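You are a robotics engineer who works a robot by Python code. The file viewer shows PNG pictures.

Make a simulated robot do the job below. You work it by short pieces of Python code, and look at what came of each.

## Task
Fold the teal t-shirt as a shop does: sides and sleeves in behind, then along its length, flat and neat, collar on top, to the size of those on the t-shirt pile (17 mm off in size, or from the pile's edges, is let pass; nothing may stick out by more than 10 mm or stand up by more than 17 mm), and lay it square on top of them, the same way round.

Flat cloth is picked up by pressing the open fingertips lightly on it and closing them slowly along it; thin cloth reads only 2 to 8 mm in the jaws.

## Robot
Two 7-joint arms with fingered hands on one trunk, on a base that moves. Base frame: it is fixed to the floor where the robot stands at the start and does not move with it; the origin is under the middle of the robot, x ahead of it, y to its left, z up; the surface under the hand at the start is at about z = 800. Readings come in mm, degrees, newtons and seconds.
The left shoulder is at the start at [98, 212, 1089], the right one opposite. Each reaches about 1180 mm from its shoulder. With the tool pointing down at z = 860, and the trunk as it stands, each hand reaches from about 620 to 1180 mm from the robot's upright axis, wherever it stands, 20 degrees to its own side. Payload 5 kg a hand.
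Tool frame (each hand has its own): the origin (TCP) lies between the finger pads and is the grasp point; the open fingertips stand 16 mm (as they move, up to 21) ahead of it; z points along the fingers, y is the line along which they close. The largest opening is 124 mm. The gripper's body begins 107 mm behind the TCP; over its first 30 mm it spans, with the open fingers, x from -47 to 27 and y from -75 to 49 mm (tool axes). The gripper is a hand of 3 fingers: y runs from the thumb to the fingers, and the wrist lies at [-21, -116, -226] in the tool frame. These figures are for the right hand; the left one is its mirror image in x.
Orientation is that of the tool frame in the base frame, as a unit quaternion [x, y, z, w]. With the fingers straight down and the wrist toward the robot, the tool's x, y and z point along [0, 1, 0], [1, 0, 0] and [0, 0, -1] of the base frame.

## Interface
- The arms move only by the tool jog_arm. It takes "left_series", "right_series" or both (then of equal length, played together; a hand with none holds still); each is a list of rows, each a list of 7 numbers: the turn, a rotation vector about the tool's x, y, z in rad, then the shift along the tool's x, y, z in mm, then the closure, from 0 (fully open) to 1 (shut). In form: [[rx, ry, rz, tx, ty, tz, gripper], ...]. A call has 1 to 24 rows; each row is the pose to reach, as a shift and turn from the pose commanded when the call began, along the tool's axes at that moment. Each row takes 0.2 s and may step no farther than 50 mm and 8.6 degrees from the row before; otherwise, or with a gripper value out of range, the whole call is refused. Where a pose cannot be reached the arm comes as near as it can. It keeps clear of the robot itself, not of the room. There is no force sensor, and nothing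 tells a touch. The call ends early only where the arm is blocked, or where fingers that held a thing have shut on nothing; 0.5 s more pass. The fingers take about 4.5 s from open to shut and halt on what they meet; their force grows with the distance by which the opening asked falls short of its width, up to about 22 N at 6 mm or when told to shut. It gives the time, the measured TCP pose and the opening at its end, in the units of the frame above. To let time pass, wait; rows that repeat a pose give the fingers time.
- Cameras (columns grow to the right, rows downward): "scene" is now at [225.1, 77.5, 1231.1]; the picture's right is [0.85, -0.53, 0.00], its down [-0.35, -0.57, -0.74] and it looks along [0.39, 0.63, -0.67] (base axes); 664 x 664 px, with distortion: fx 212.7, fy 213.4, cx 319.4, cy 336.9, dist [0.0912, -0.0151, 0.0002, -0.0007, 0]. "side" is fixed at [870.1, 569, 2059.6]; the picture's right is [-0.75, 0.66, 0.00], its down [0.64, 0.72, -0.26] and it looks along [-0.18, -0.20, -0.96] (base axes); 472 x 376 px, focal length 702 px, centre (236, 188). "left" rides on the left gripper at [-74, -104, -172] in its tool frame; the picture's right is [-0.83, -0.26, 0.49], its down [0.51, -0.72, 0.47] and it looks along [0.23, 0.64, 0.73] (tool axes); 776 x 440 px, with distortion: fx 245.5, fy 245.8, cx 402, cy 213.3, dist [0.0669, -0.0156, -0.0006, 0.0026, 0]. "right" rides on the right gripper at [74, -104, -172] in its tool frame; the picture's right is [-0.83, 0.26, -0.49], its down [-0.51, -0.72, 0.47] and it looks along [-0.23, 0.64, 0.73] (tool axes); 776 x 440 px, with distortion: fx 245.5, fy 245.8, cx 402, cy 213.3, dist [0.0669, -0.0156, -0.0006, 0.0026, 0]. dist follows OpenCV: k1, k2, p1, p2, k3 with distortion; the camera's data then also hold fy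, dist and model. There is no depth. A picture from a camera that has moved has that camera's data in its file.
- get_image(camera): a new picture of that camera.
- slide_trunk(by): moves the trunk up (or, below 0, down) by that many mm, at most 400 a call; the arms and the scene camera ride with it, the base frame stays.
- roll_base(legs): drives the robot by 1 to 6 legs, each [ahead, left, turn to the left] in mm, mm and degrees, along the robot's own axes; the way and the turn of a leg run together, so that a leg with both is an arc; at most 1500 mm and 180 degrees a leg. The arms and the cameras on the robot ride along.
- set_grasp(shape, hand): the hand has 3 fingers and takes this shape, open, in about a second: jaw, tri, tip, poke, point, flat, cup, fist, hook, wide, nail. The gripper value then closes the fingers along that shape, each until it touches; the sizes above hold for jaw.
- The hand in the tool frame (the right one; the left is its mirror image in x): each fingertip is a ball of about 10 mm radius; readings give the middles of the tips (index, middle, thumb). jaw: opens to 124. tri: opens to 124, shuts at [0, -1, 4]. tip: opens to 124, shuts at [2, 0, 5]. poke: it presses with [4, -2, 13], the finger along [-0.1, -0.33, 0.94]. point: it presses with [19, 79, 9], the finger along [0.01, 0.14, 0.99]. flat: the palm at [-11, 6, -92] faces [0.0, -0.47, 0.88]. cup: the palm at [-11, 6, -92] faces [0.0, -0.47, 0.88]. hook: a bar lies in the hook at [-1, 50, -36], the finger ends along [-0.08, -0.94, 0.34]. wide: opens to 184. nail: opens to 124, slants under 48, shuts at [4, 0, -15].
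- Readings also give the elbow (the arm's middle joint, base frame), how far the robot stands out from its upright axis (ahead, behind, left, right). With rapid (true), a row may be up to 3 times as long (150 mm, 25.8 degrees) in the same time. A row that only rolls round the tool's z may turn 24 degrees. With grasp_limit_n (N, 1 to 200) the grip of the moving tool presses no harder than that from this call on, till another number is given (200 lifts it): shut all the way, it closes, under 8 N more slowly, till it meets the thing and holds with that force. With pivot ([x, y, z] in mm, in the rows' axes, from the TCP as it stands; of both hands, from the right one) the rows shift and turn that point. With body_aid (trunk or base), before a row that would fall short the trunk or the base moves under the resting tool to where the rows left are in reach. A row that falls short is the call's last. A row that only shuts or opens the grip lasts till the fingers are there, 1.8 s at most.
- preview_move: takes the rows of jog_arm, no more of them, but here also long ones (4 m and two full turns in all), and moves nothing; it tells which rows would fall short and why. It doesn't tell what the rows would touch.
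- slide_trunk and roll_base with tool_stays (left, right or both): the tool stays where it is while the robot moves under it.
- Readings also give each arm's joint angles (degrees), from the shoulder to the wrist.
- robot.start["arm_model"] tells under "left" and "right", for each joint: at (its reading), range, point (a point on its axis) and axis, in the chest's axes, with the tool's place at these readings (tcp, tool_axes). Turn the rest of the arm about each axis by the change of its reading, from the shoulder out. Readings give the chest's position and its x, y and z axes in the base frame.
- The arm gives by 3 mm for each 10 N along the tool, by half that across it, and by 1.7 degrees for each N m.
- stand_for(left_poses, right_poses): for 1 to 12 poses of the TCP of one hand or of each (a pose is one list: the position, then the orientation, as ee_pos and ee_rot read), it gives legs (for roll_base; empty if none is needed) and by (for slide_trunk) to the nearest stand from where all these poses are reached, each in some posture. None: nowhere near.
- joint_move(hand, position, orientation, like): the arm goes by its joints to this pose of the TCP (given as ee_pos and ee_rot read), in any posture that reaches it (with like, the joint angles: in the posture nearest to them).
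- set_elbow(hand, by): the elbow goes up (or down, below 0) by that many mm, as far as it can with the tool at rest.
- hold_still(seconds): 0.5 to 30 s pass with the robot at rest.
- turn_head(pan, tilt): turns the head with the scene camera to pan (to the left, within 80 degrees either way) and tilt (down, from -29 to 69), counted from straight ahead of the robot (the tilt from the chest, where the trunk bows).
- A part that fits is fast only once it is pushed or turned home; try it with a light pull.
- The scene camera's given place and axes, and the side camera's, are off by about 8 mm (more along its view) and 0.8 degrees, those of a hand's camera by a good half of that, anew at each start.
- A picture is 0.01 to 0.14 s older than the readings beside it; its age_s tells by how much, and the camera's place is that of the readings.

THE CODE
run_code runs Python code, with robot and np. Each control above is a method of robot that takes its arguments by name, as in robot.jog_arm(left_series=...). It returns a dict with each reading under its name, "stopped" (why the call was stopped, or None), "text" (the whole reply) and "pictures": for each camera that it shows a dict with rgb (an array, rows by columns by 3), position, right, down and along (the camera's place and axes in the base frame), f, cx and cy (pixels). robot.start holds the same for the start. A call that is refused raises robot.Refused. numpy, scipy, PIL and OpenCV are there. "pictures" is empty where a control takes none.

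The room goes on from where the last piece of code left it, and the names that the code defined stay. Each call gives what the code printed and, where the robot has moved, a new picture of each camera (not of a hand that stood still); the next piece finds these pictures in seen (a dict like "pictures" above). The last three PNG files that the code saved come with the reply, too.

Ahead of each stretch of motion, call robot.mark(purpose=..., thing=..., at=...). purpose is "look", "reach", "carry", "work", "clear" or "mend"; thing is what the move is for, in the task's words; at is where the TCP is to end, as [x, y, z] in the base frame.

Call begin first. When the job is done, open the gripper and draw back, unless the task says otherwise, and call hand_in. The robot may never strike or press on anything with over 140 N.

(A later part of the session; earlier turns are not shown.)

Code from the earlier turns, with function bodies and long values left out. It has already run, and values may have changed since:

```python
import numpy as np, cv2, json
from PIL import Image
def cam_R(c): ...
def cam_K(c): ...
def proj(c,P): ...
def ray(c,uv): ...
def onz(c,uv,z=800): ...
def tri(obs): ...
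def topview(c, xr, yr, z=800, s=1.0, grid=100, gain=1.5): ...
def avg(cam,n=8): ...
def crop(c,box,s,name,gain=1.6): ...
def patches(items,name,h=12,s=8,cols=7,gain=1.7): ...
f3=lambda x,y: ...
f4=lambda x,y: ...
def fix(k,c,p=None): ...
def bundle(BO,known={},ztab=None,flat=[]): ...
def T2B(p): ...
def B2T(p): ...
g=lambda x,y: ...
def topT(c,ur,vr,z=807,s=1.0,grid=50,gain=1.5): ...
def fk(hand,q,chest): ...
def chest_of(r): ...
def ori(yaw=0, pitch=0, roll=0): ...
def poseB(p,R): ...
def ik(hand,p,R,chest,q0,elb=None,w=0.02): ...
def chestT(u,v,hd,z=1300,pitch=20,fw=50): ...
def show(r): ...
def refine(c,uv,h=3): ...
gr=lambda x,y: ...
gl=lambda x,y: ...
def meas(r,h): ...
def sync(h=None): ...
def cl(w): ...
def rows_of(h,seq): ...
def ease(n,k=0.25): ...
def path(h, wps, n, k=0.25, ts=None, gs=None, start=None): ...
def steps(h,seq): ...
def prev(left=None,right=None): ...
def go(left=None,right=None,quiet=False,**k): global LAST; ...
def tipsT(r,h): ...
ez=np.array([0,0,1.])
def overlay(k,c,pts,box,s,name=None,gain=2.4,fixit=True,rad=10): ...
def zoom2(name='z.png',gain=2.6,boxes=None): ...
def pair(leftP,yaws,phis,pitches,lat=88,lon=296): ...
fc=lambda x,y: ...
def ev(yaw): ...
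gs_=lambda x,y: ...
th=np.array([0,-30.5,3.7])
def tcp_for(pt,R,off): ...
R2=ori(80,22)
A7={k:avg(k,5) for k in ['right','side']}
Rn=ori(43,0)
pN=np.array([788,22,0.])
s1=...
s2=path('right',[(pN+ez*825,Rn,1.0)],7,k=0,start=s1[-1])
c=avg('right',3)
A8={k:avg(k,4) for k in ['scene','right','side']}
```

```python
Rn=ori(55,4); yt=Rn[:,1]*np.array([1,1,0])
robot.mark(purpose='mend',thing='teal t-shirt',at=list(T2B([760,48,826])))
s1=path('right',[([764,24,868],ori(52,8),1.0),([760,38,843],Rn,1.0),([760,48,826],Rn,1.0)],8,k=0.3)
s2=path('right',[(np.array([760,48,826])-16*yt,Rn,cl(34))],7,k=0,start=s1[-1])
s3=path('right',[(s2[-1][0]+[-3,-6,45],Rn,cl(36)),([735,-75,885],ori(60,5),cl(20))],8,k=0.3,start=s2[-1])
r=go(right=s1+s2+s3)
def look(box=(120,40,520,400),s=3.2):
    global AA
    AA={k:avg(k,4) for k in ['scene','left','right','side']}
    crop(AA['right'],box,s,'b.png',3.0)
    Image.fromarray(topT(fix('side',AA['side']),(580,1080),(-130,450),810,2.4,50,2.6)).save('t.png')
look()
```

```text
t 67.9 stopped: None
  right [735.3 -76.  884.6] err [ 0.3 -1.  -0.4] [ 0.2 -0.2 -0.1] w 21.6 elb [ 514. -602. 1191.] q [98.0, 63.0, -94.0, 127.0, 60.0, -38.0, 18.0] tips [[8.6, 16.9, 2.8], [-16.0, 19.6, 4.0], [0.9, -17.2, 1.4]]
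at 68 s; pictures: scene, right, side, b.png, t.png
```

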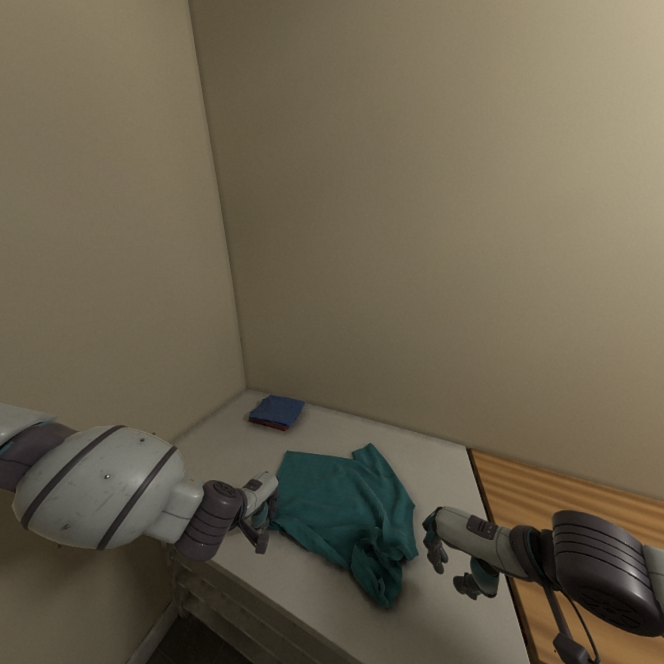

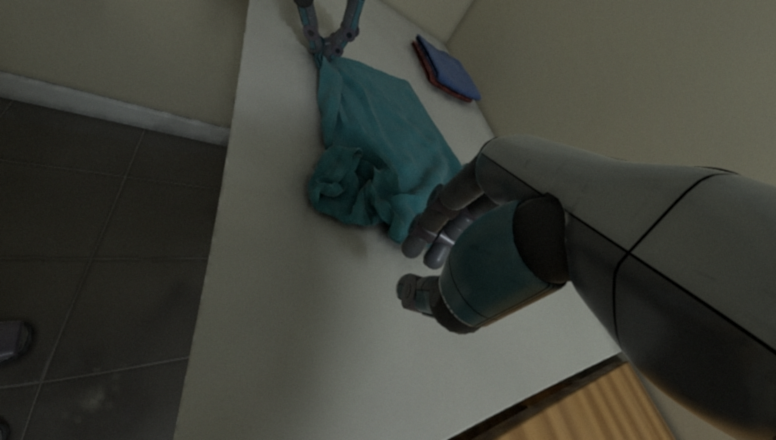

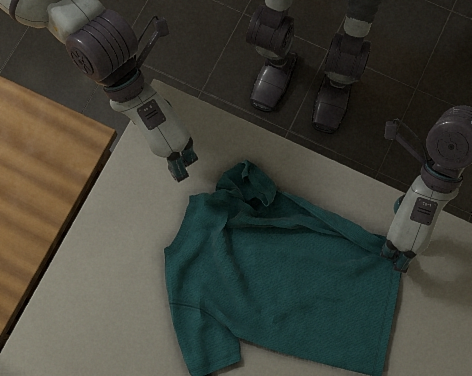

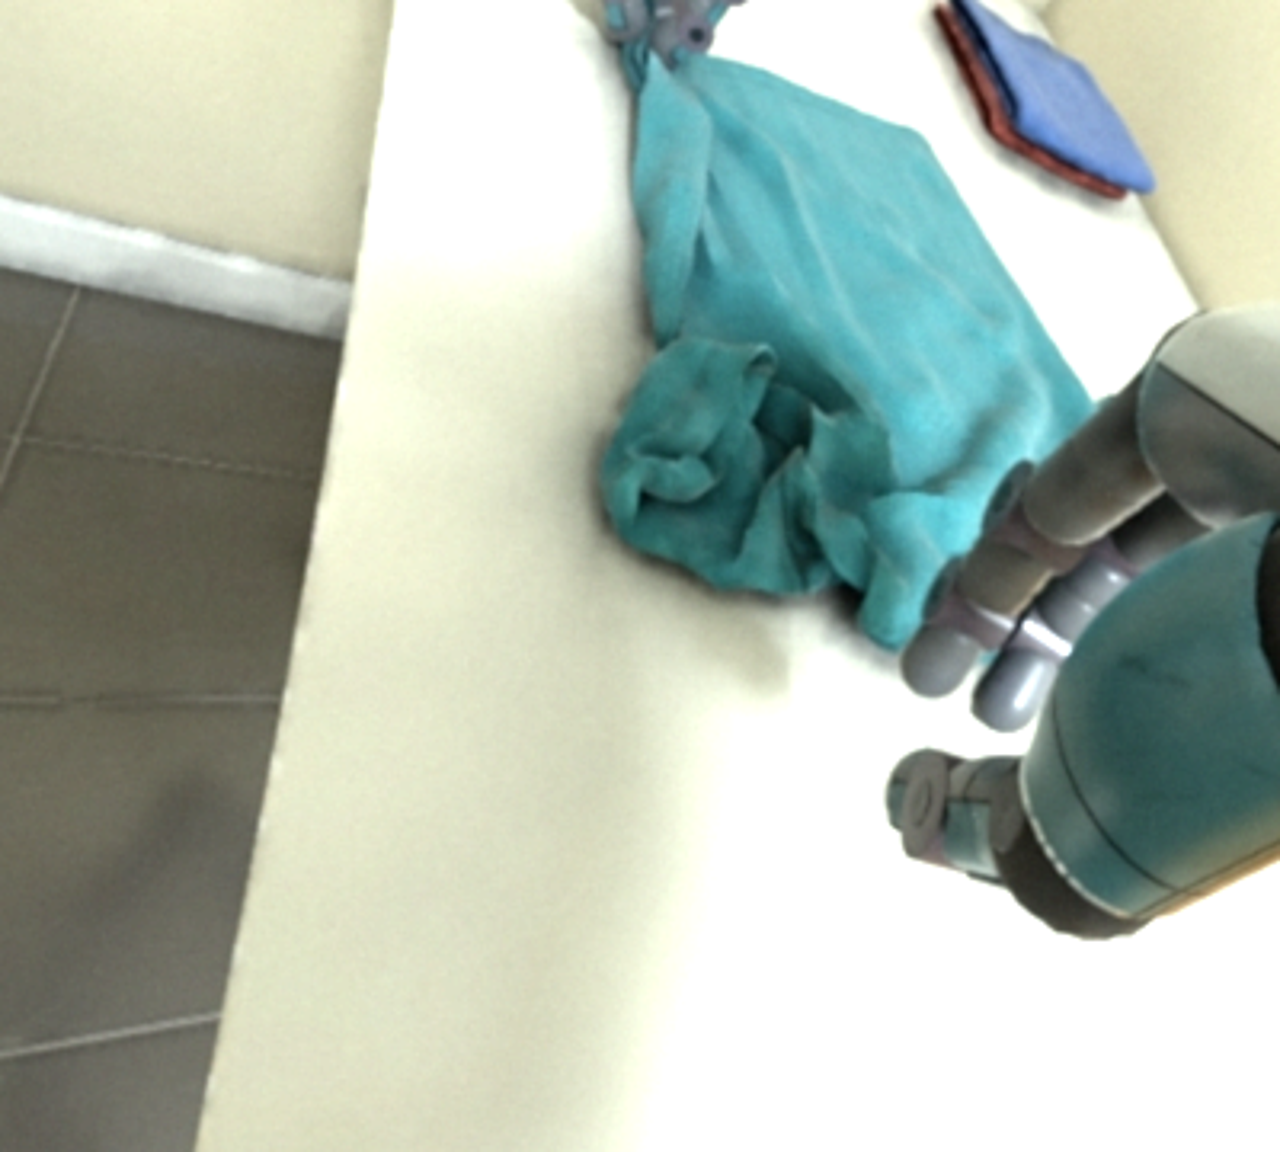

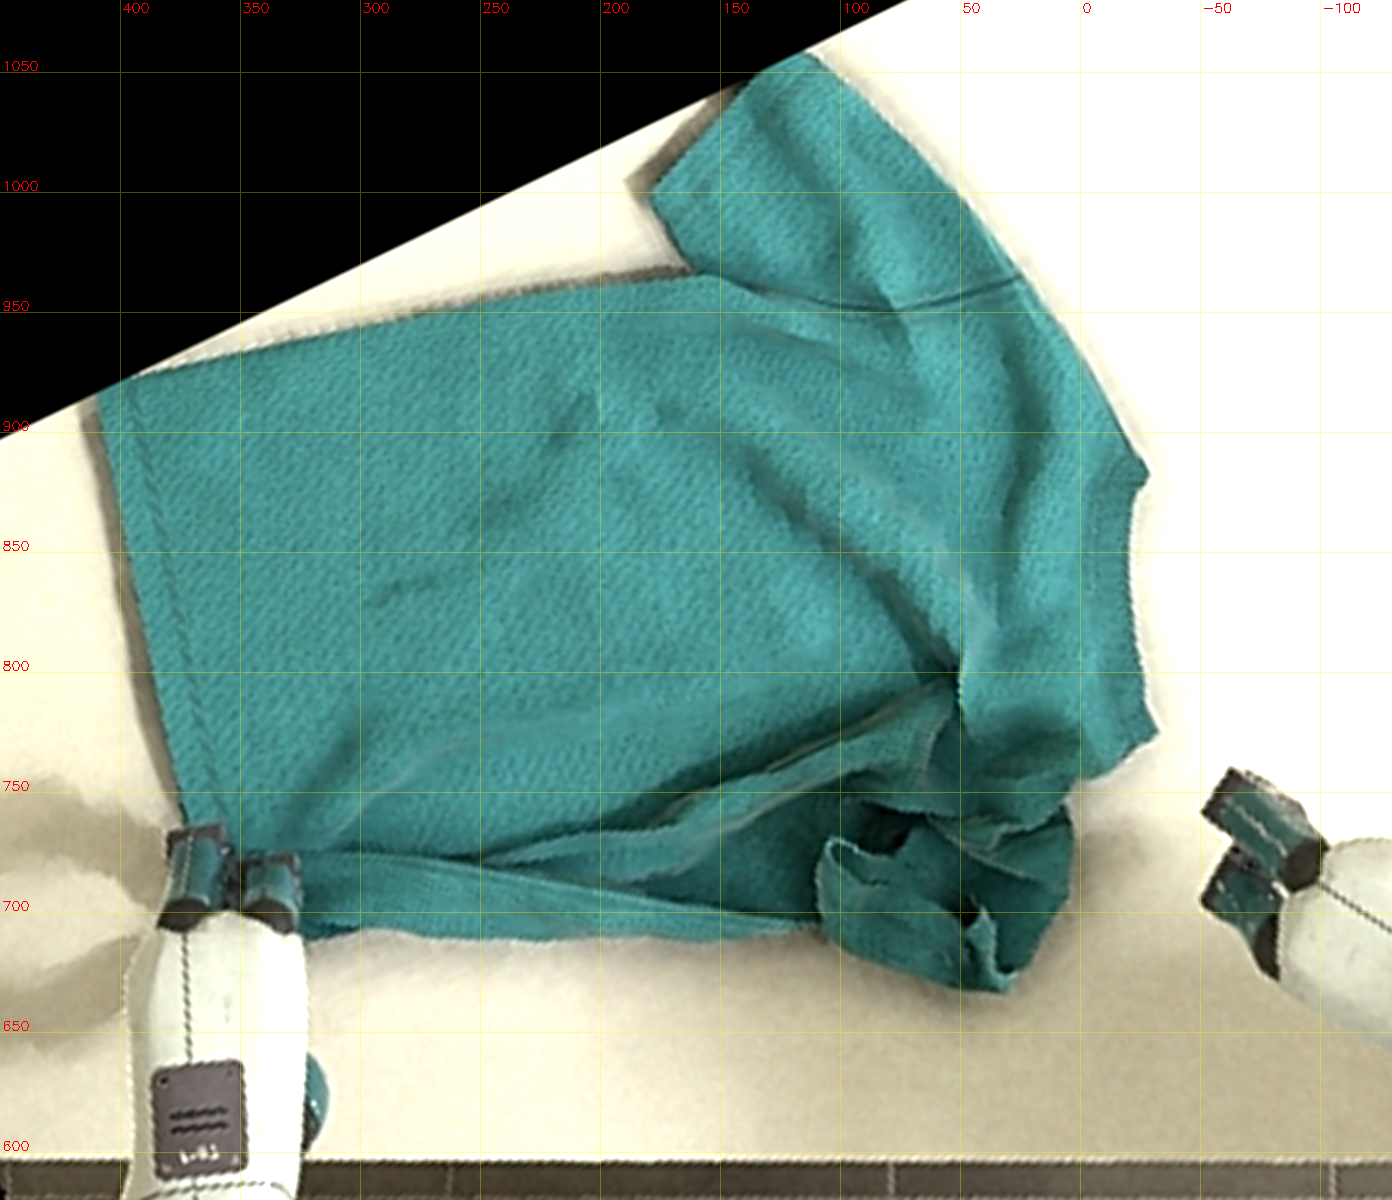

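```python
Rn=ori(68,-2); fg=np.array([-3.5,12,5.2])
pa=tcp_for([783,-14,812],Rn,fg); pb=tcp_for([794,-57,812],Rn,fg)
robot.mark(purpose='mend',thing='teal t-shirt',at=list(T2B(pb)))
s1=path('right',[(pa+[-3,-5,28],Rn,cl(6)),(pa,Rn,cl(6))],8,k=0.3,ts=[0,0.65,1],gs=cl(6))
s2=path('right',[(pb,Rn,cl(6))],6,k=0.3,start=s1[-1])
r=go(right=s1+s2)
look((20,60,480,400),3)
```

```text
t 71.0 stopped: None
  right [787.3 -65.4 820.6] err [0.9 1.3 3. ] [ 0.4 -0.  -0. ] w 6.6 elb [ 571. -551. 1177.] q [99.0, 54.0, -98.0, 113.0, 74.0, -39.0, -2.0] tips [[7.4, 12.9, 6.6], [-15.6, 13.2, 5.3], [-0.4, -13.8, 3.4]]
at 71 s; pictures: scene, right, side, b.png, t.png
```

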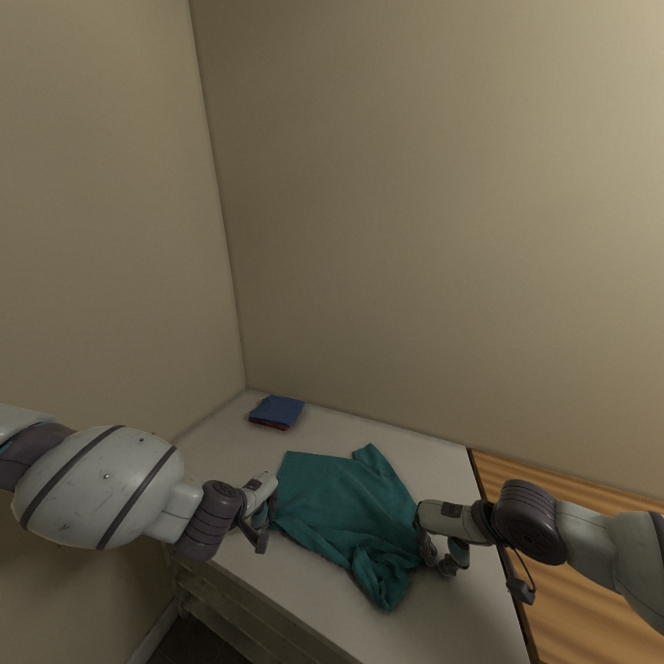

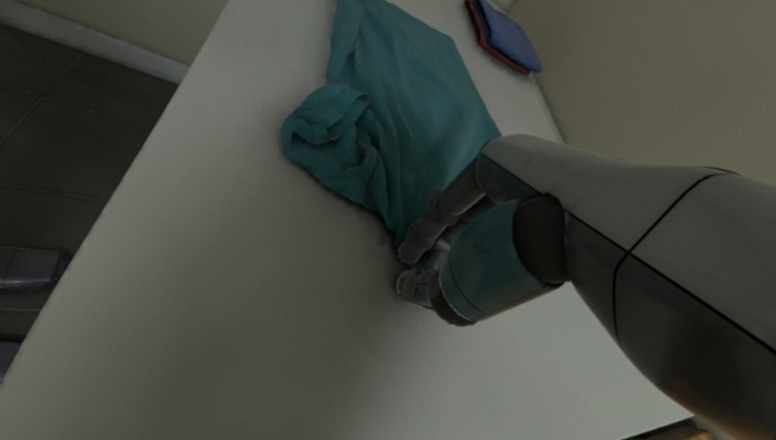

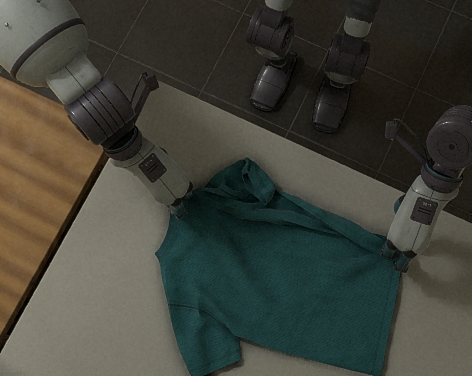

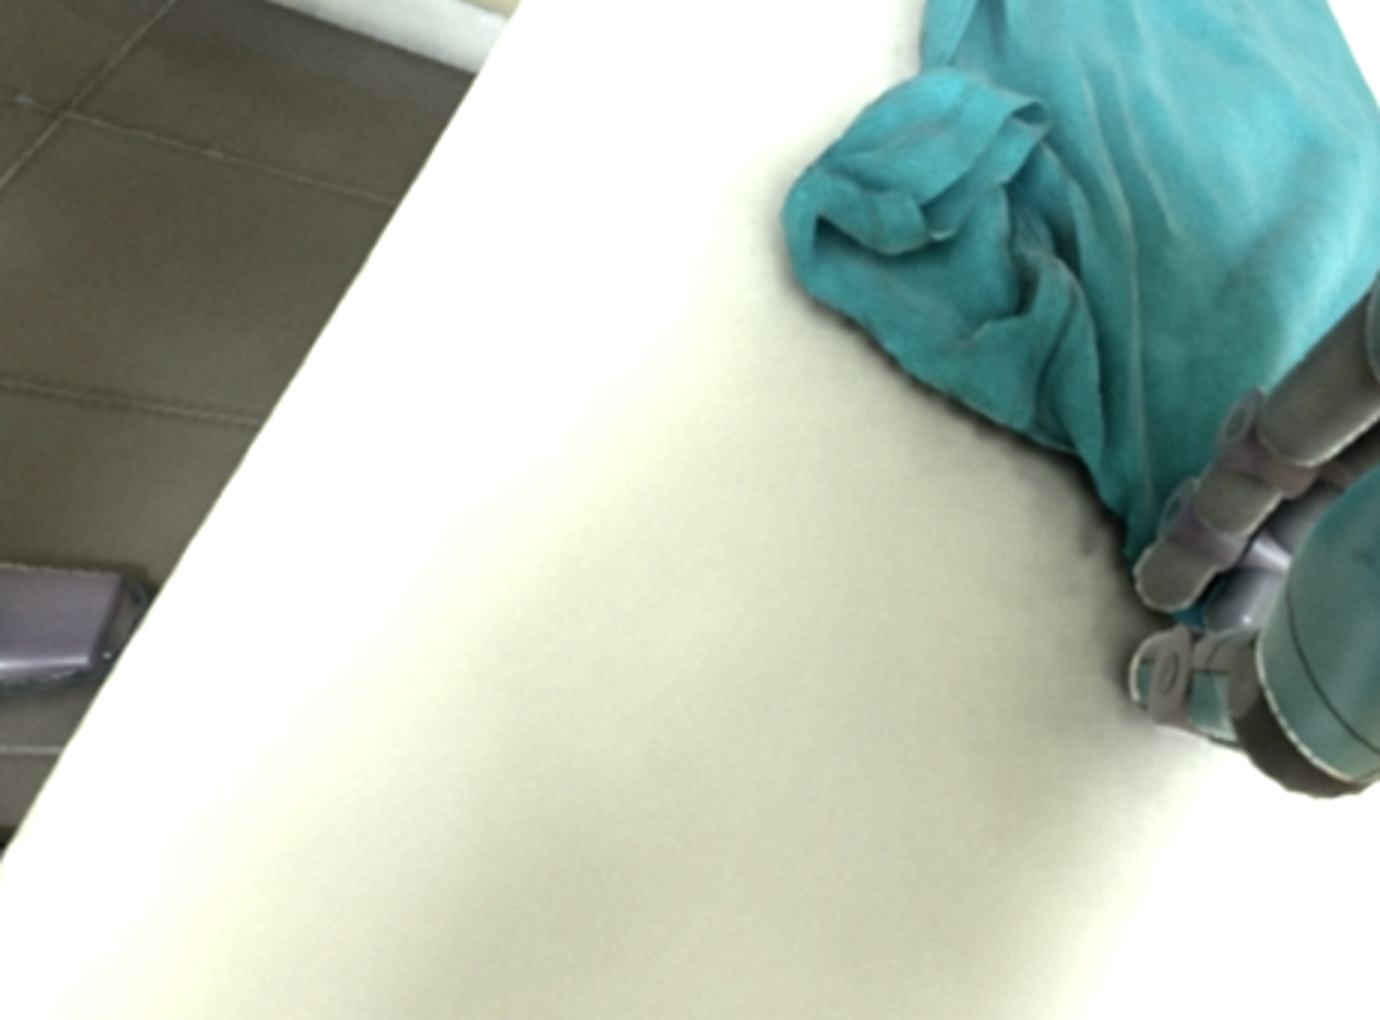

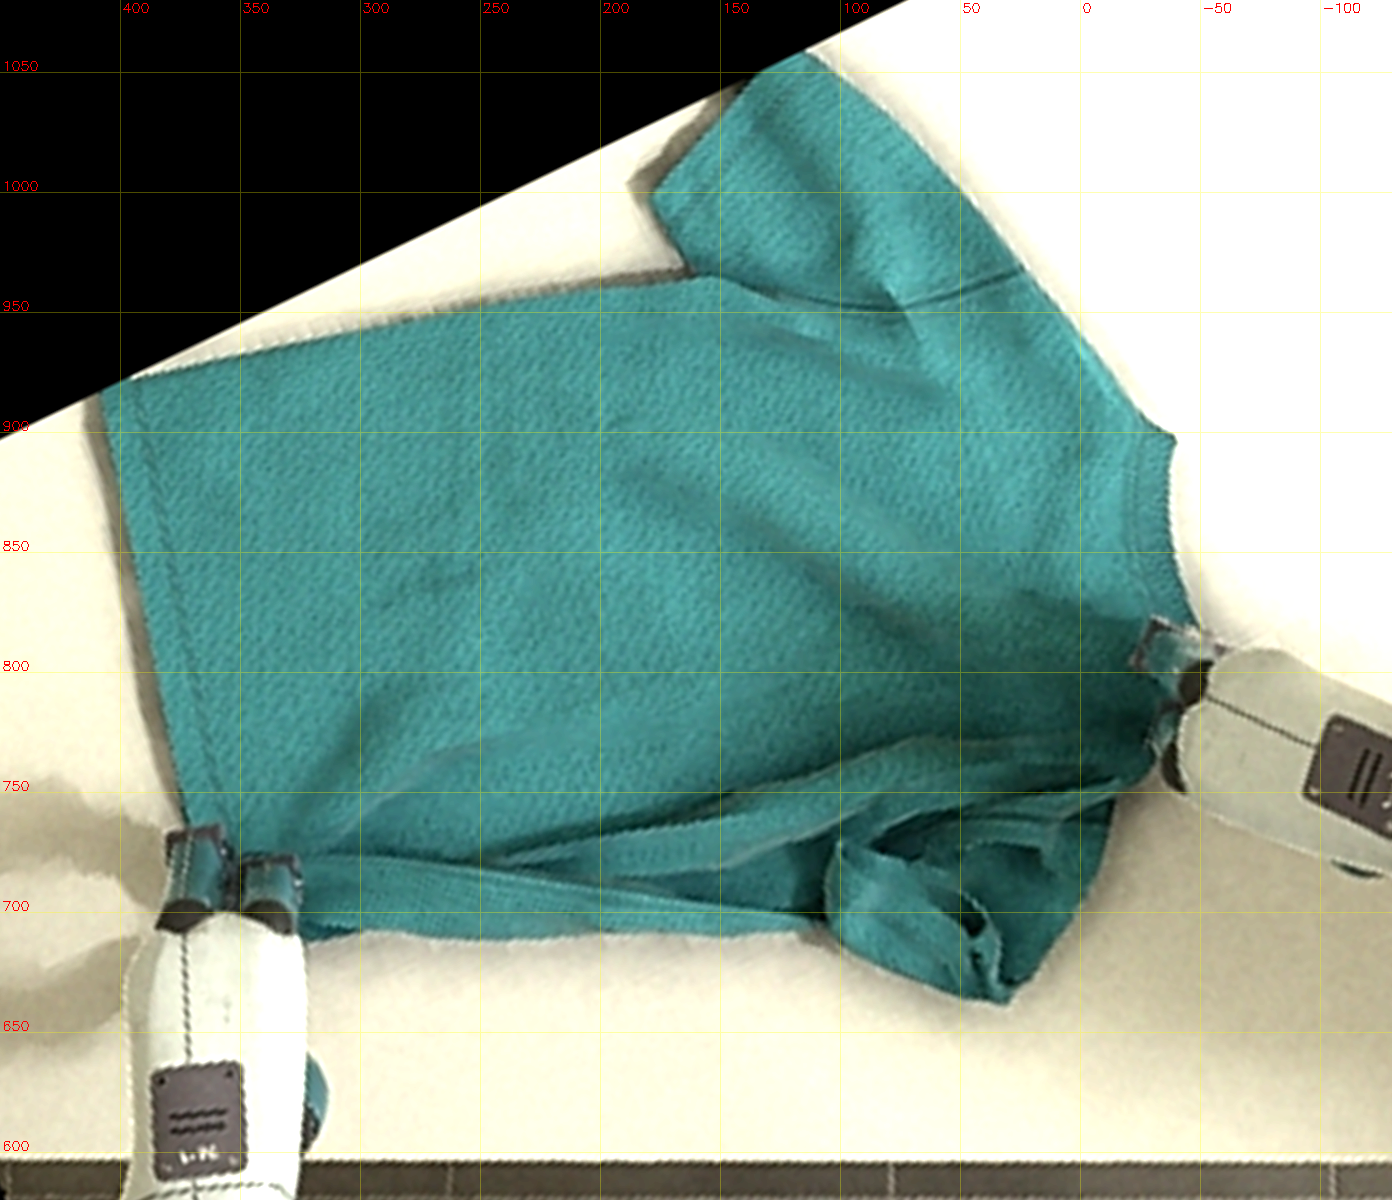

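```python
robot.mark(purpose='reach',thing='teal t-shirt',at=list(T2B([690,-20,900])))
r=go(right=path('right',[([787,-66,850],ori(62,0),cl(12)),([790,-12,900],ori(28,0),cl(30))],9,k=0.3))
r=robot.roll_base(legs=[[-100,0,0]],tool_stays='left'); LAST=r; show(r); print(r['robot x, y, heading'],r['chest position'])
sync()
look((150,120,480,400),4)
```

```text
t 73.4 stopped: None
  right [790.9 -12.5 899.6] err [ 0.9 -0.5 -0.4] [0. 0. 0.] w 30.9 elb [ 601. -516. 1163.] q [98.0, 48.0, -89.0, 124.0, 42.0, -66.0, 62.0] tips [[9.3, 24.3, 5.1], [-15.8, 24.8, 4.9], [0.4, -25.2, 3.3]]
t 76.2 stopped: None
left T [699.2 334.1 821.2] w 5.4 elbowT [ 349.  608. 1313.] q [-49.8, 123.7, 37.9, 119.1, 20.0, -48.1, 104.9] tips [[-8.2, 12.0, 5.0], [14.9, 10.6, 3.2], [1.0, -7.1, 1.9]]
right T [691.  -20.2 899.5] w 30.9 elbowT [ 501. -524. 1163.] q [97.6, 48.1, -89.4, 124.1, 41.6, -65.9, 61.5] tips [[9.3, 24.3, 5.1], [-15.8, 24.8, 4.9], [0.4, -25.2, 3.3]]
[59.8, 2.0, 28.0] [102.4, 27.9, 1274.2]
at 76 s; pictures: scene, right, side, b.png, t.png
```

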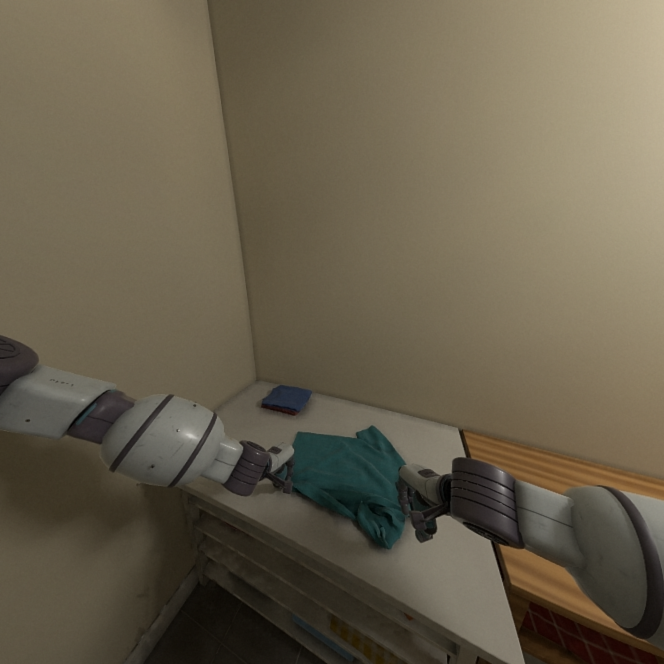

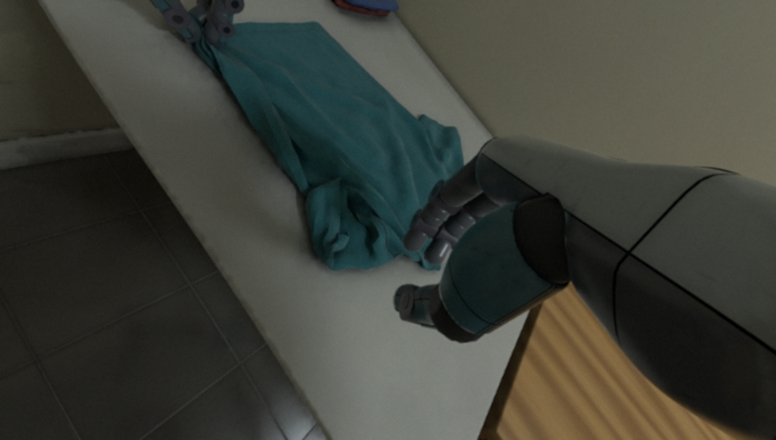

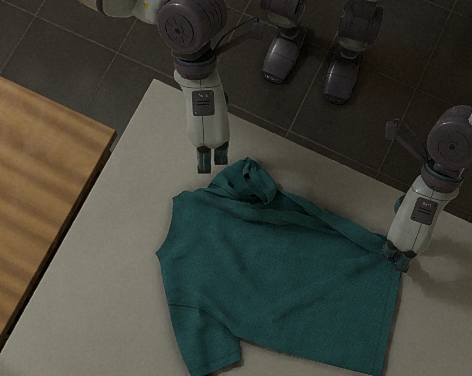

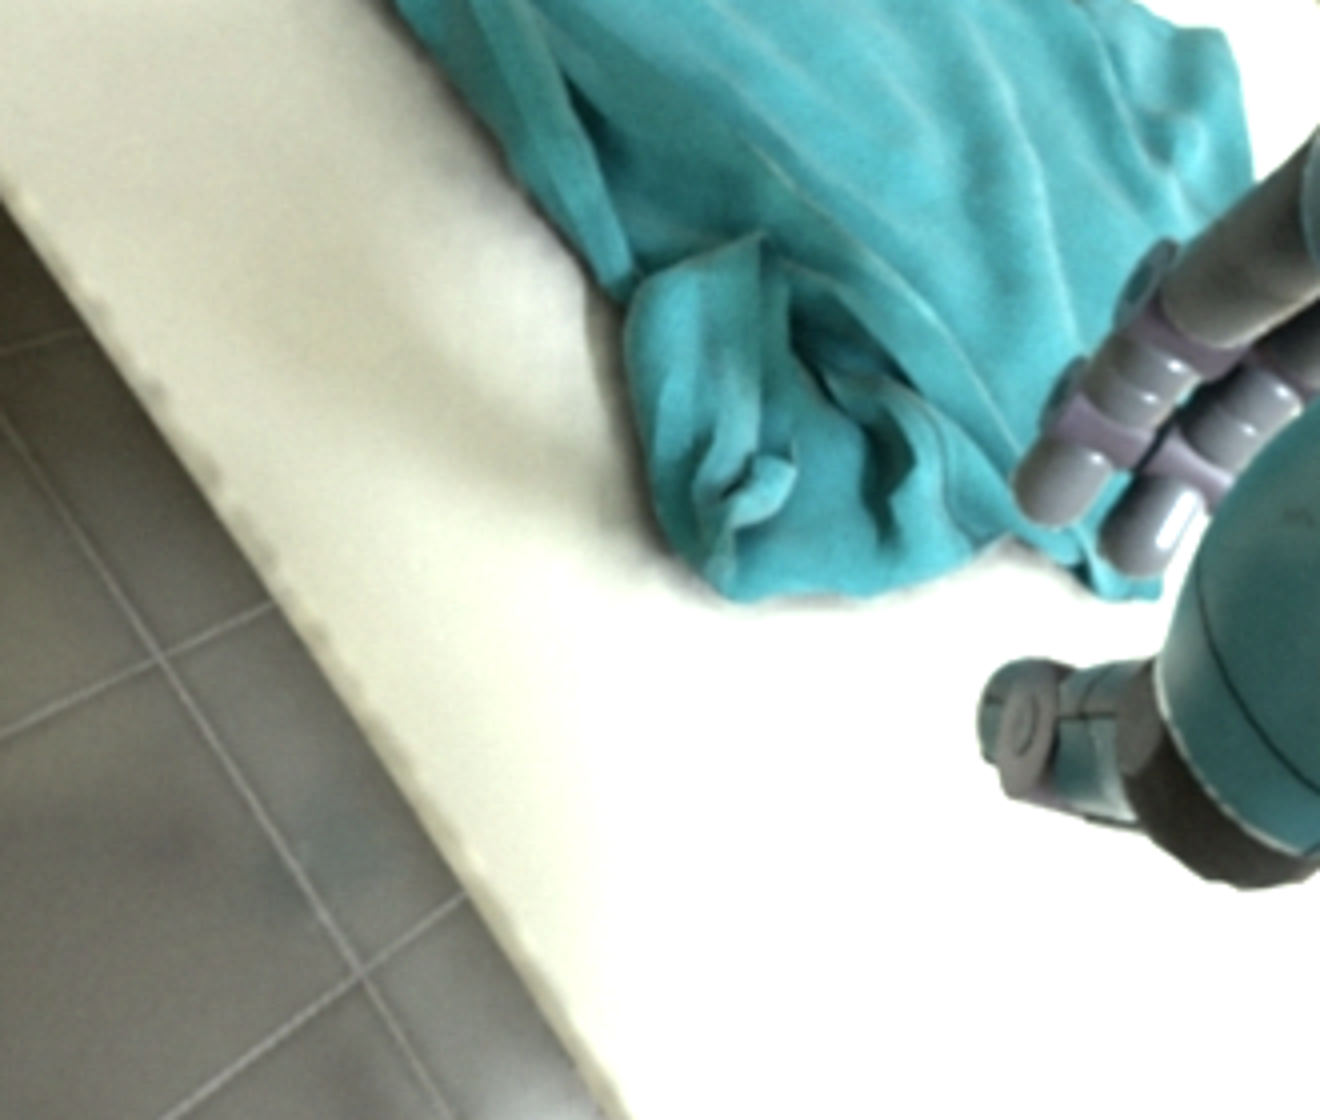

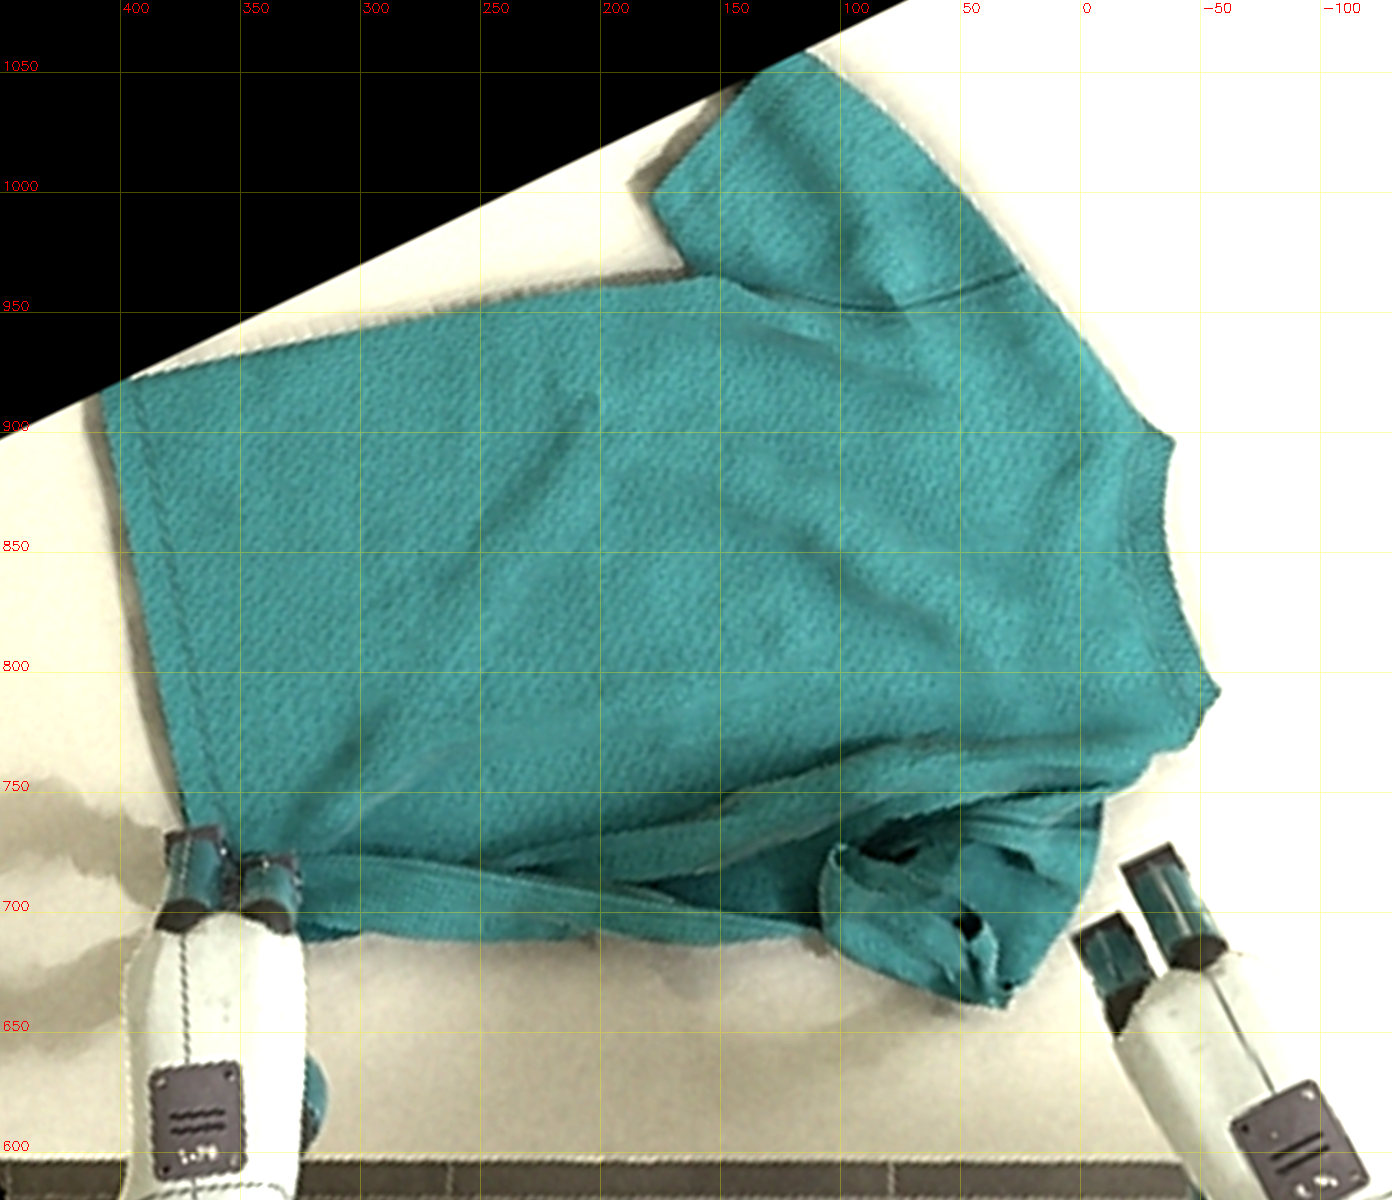

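```python
def sidepx(c,uv_table,z=810): return proj(c,T2B([uv_table[0],uv_table[1],z]))
csd=fix('side',AA['side']); cr=fix('right',AA['right'])
m2t=lambda x,y:(1080-y/2.4,450-x/2.4)
cb=lambda x,y:((x+.5)/4-.5+150,(y+.5)/4-.5+120)
for n,a,b in [('low',(838,845),(760,235)),('open',(968,925),(745,475)),('tip',(985,935),(780,490)),('fold',(1003,1005),(722,590)),('apit',(822,928),(628,305))]:
    p,e=tri([(csd,sidepx(csd,m2t(*a))),(cr,cb(*b))]); print(n,B2T(p).round(0),e)
Image.fromarray(topT(fix('side',avg('side',8)),(640,800),(-40,140),830,7,20,3.0)).save('t.png')
crop(avg('right',8),(290,165,410,285),10,'b.png',3.2)
```

```text
low [733. 104. 835.] [1.6, 1.6]
open [695.  48. 813.] [1.4, 1.4]
tip [694.  40. 824.] [1.1, 1.1]
fold [666.  30. 821.] [4.2, 4.2]
apit [695. 108. 816.] [0.2, 0.2]
at 76 s; pictures: t.png, b.png
```

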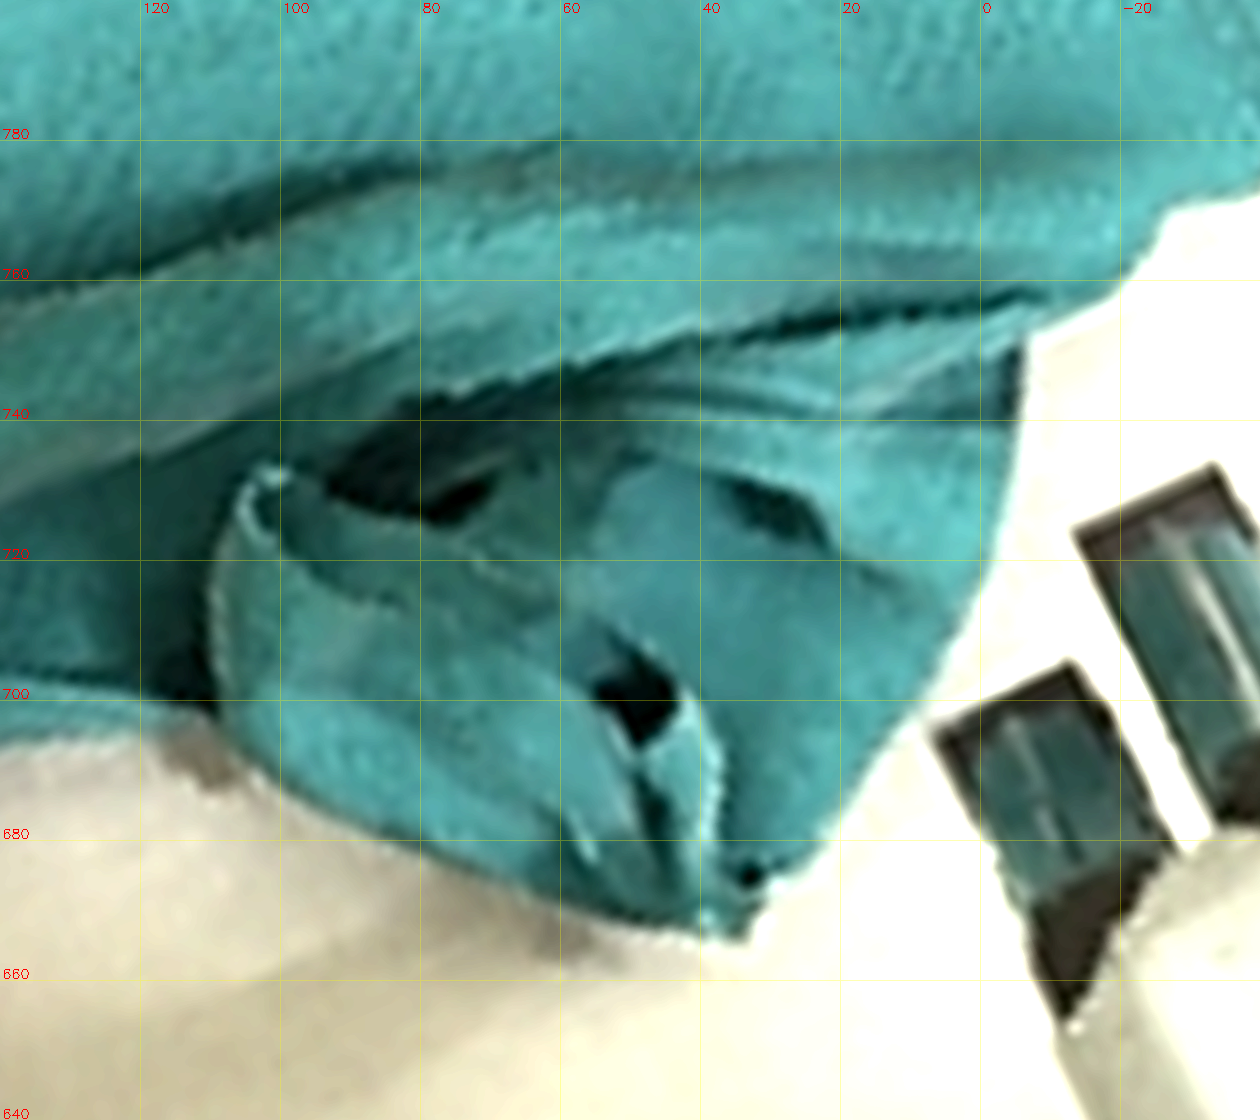

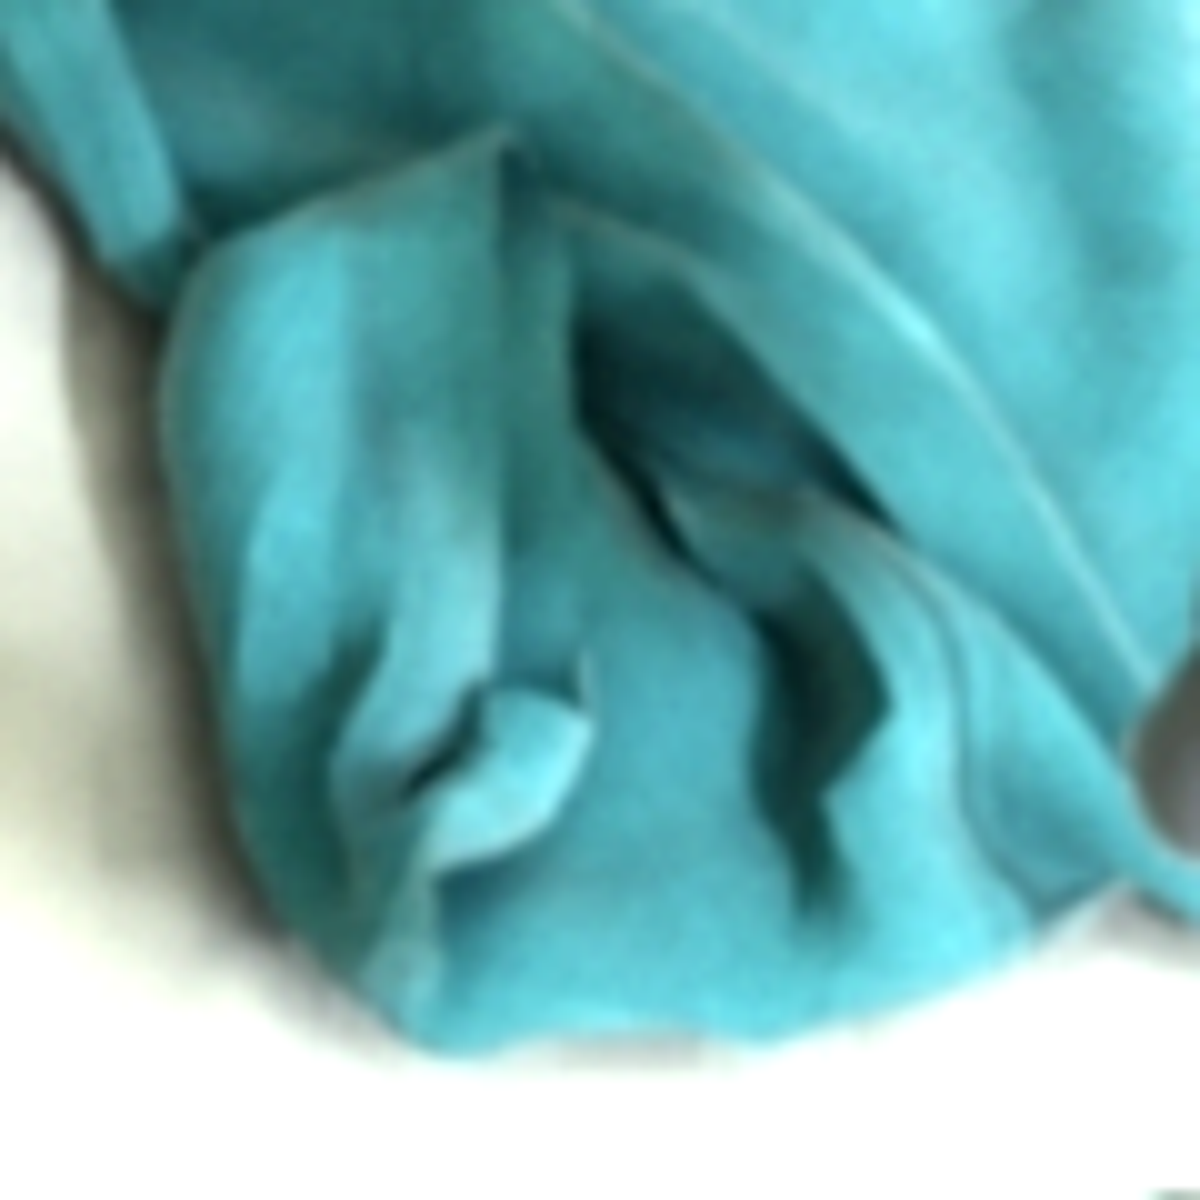

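```python
Rn=ori(-15,-14); fg=np.array([-3.5,20,4.5])
pa=tcp_for([716,38,822.5],Rn,fg); print(pa, pa+Rn@np.array([0,-20,3]))
s1=path('right',[(pa+[2,-6,32],ori(-10,-11),cl(21)),(pa,Rn,cl(21))],12,k=0.3,ts=[0,0.72,1],gs=cl(21))
pv=robot.preview_move(right_series=rows_of('right',s1)); print(pv['text'],steps('right',s1))
if 'every row is in reach' in pv['text']:
    robot.mark(purpose='reach',thing='teal t-shirt',at=list(T2B(pa)))
    r=go(right=s1); print(tipsT(r,'right').round(1))
    crop(avg('right',4),(280,160,480,360),6,'b.png',3.2)
```

```text
[699.21274637  46.12159769 831.70476868] [679.76703652  51.33205993 833.63231941]
every row is in reach
right fingertips at the last pose, as now bent (base frame): [[648.0, 324.0, 821.0], [652.0, 299.0, 821.0], [602.0, 309.0, 835.0]] (np.float64(11.9), np.float64(5.9))
t 79.0 stopped: None
  right [698.7  46.3 831.9] err [-0.5  0.1  0.2] [-0.   0.3  0.2] w 19.2 elb [ 556. -394. 1096.] q [91.0, 30.0, -86.0, 109.0, 46.0, -93.0, 98.0] tips [[9.2, 19.6, 5.4], [-16.9, 20.2, 4.7], [0.1, -21.6, 4.8]]
[[718.1  50.6 821.8]
 [712.1  25.2 822.4]
 [677.3  52.  832.6]]
at 79 s; pictures: scene, right, side, b.png
```

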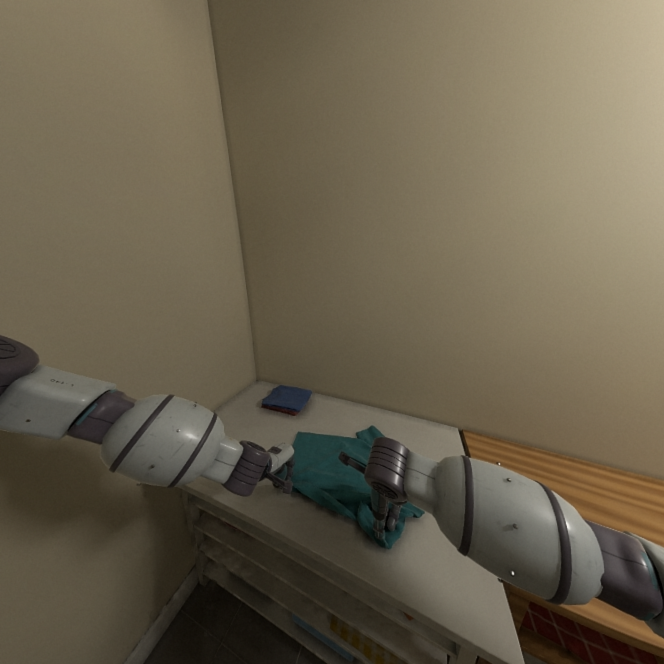

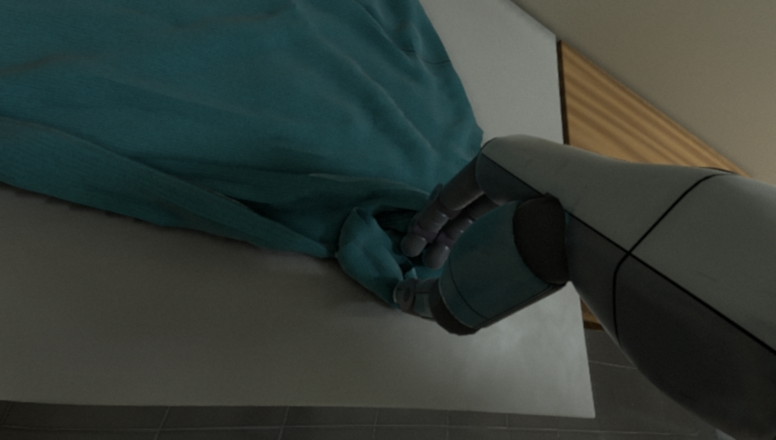

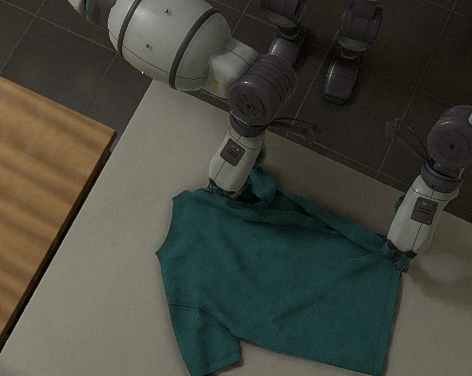

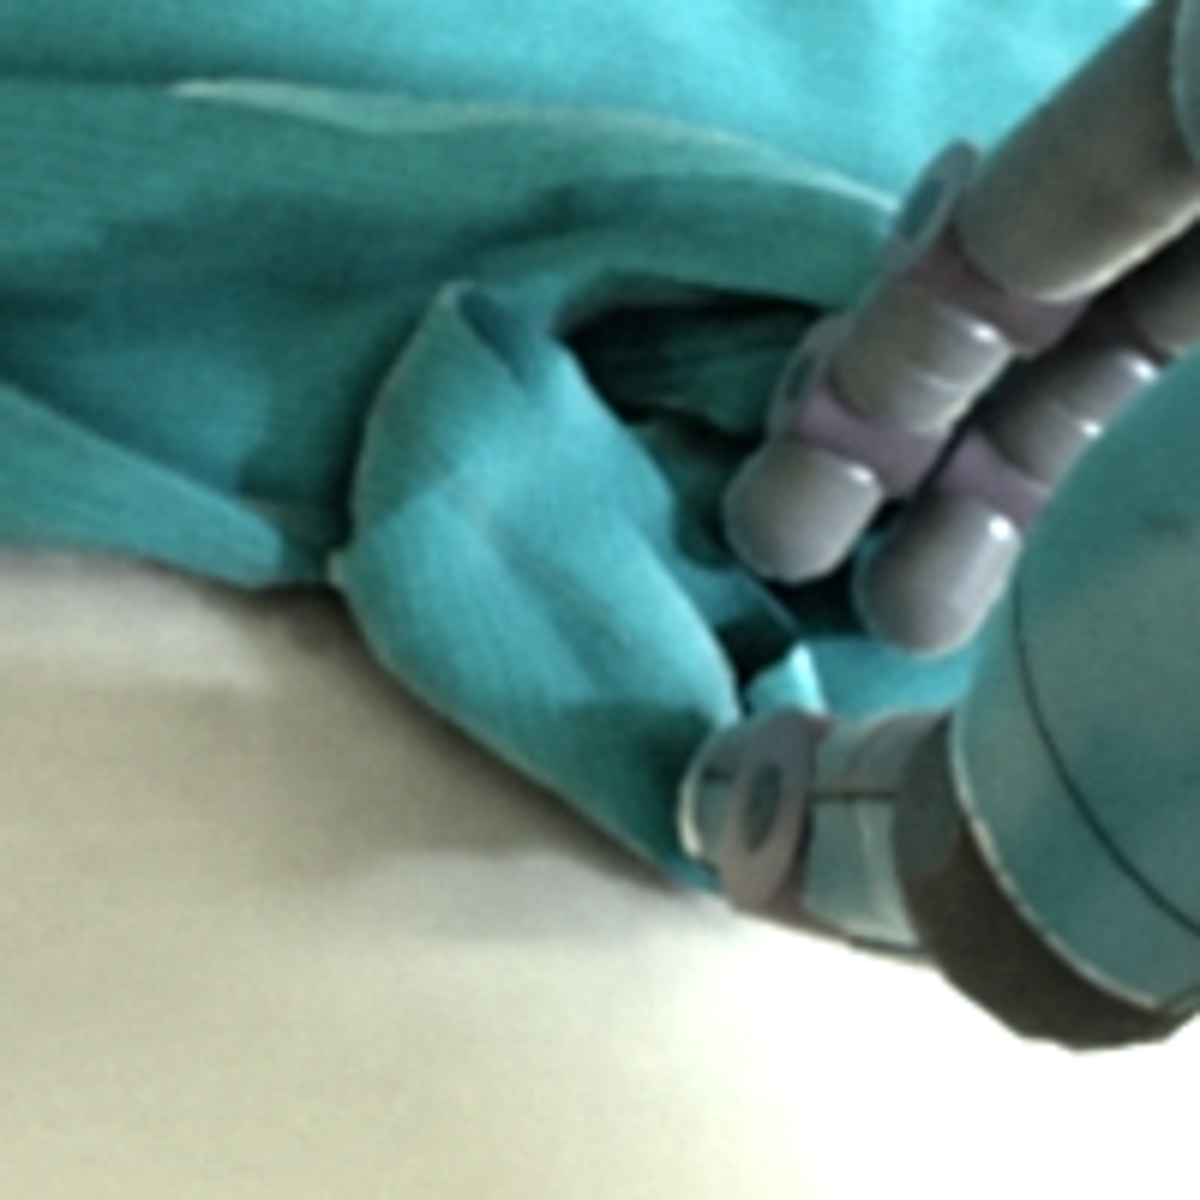

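```python
robot.mark(purpose='work',thing='teal t-shirt',at=list(T2B([618,36,905])))
pb=pa+np.array([-7,1,-5.5])
s1=path('right',[(pa+[0,0,-3],Rn,cl(20)),(pb,Rn,1.0)],7,k=0,ts=[0,0.15,1])
r=go(right=s1+s1[-1:]*2)
if r['right_width']>1.5:
    r=go(right=path('right',[(pb+[-8,0,35],ori(-12,-10),1.0)],4,k=0.3))
look((250,130,490,370),5)
```

```text
t 81.3 stopped: None
  right [691.7  47.4 826.4] err [-0.5  0.3  0.2] [-0.   0.3  0.2] w 4.2 elb [ 556. -395. 1095.] q [91.0, 30.0, -86.0, 110.0, 45.0, -93.0, 99.0] tips [[8.1, 9.2, 3.7], [-14.6, 6.0, 2.4], [0.3, -3.1, -0.1]]
t 82.7 stopped: stopped in row 4 (right hand): the held thing left the tool; the commanded pose is now the measured one
  right [683.6  46.6 860.8] err [-0.6 -0.5 -0.4] [ 0.1  0.2 -0.4] w 0.0 elb [ 559. -399. 1108.] q [93.0, 31.0, -86.0, 114.0, 43.0, -96.0, 99.0] tips [[9.3, 5.3, 5.1], [-15.2, 4.9, 3.8], [-1.6, -5.8, 2.5]]
t: 82.7
left_ee_pos: [515.5, 578.0, 821.3]
left_ee_rot: [0.493, 0.868, 0.045, 0.025]
left_width: 5.4
left_shape: jaw
left_fingertips: [[-8.2, 12.0, 5.0], [14.9, 10.6, 3.2], [1.0, -7.1, 1.9]]
left_joint angles: [-49.9, 123.7, 37.9, 119.1, 19.9, -48.1, 104.9]
left_elbow: [87.1, 694.9, 1314.0]
right_ee_pos: [612.7, 306.8, 860.8]
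right_ee_rot: [0.638, 0.765, -0.068, -0.057]
right_width: 0.0
right_shape: jaw
right_fingertips: [[9.3, 5.3, 5.1], [-15.2, 4.9, 3.8], [-1.6, -5.8, 2.5]]
right_joint angles: [92.9, 30.6, -86.1, 114.4, 43.3, -95.7, 98.9]
right_elbow: [670.0, -152.0, 1108.0]
right joints allow a turn about the tool's z of: [80.0, -260.0]
trunk travel left (down, up): [-459.0, 105.0]
robot x, y, heading: [59.7, 1.9, 28.0]
stands out: [730.0, 260.0, 690.0, 500.0]
chest position: [101.7, 27.4, 1274.7]
chest axes: [[0.8023, 0.4244, -0.4196], [-0.4676, 0.8839, 0.0], [0.3709, 0.1963, 0.9077]]
head pan, tilt: [18.1, 18.0]
stopped in row 4 (right hand): the held thing left the tool; the commanded pose is now the measured one
at 83 s; pictures: scene, right, side, b.png, t.png
```

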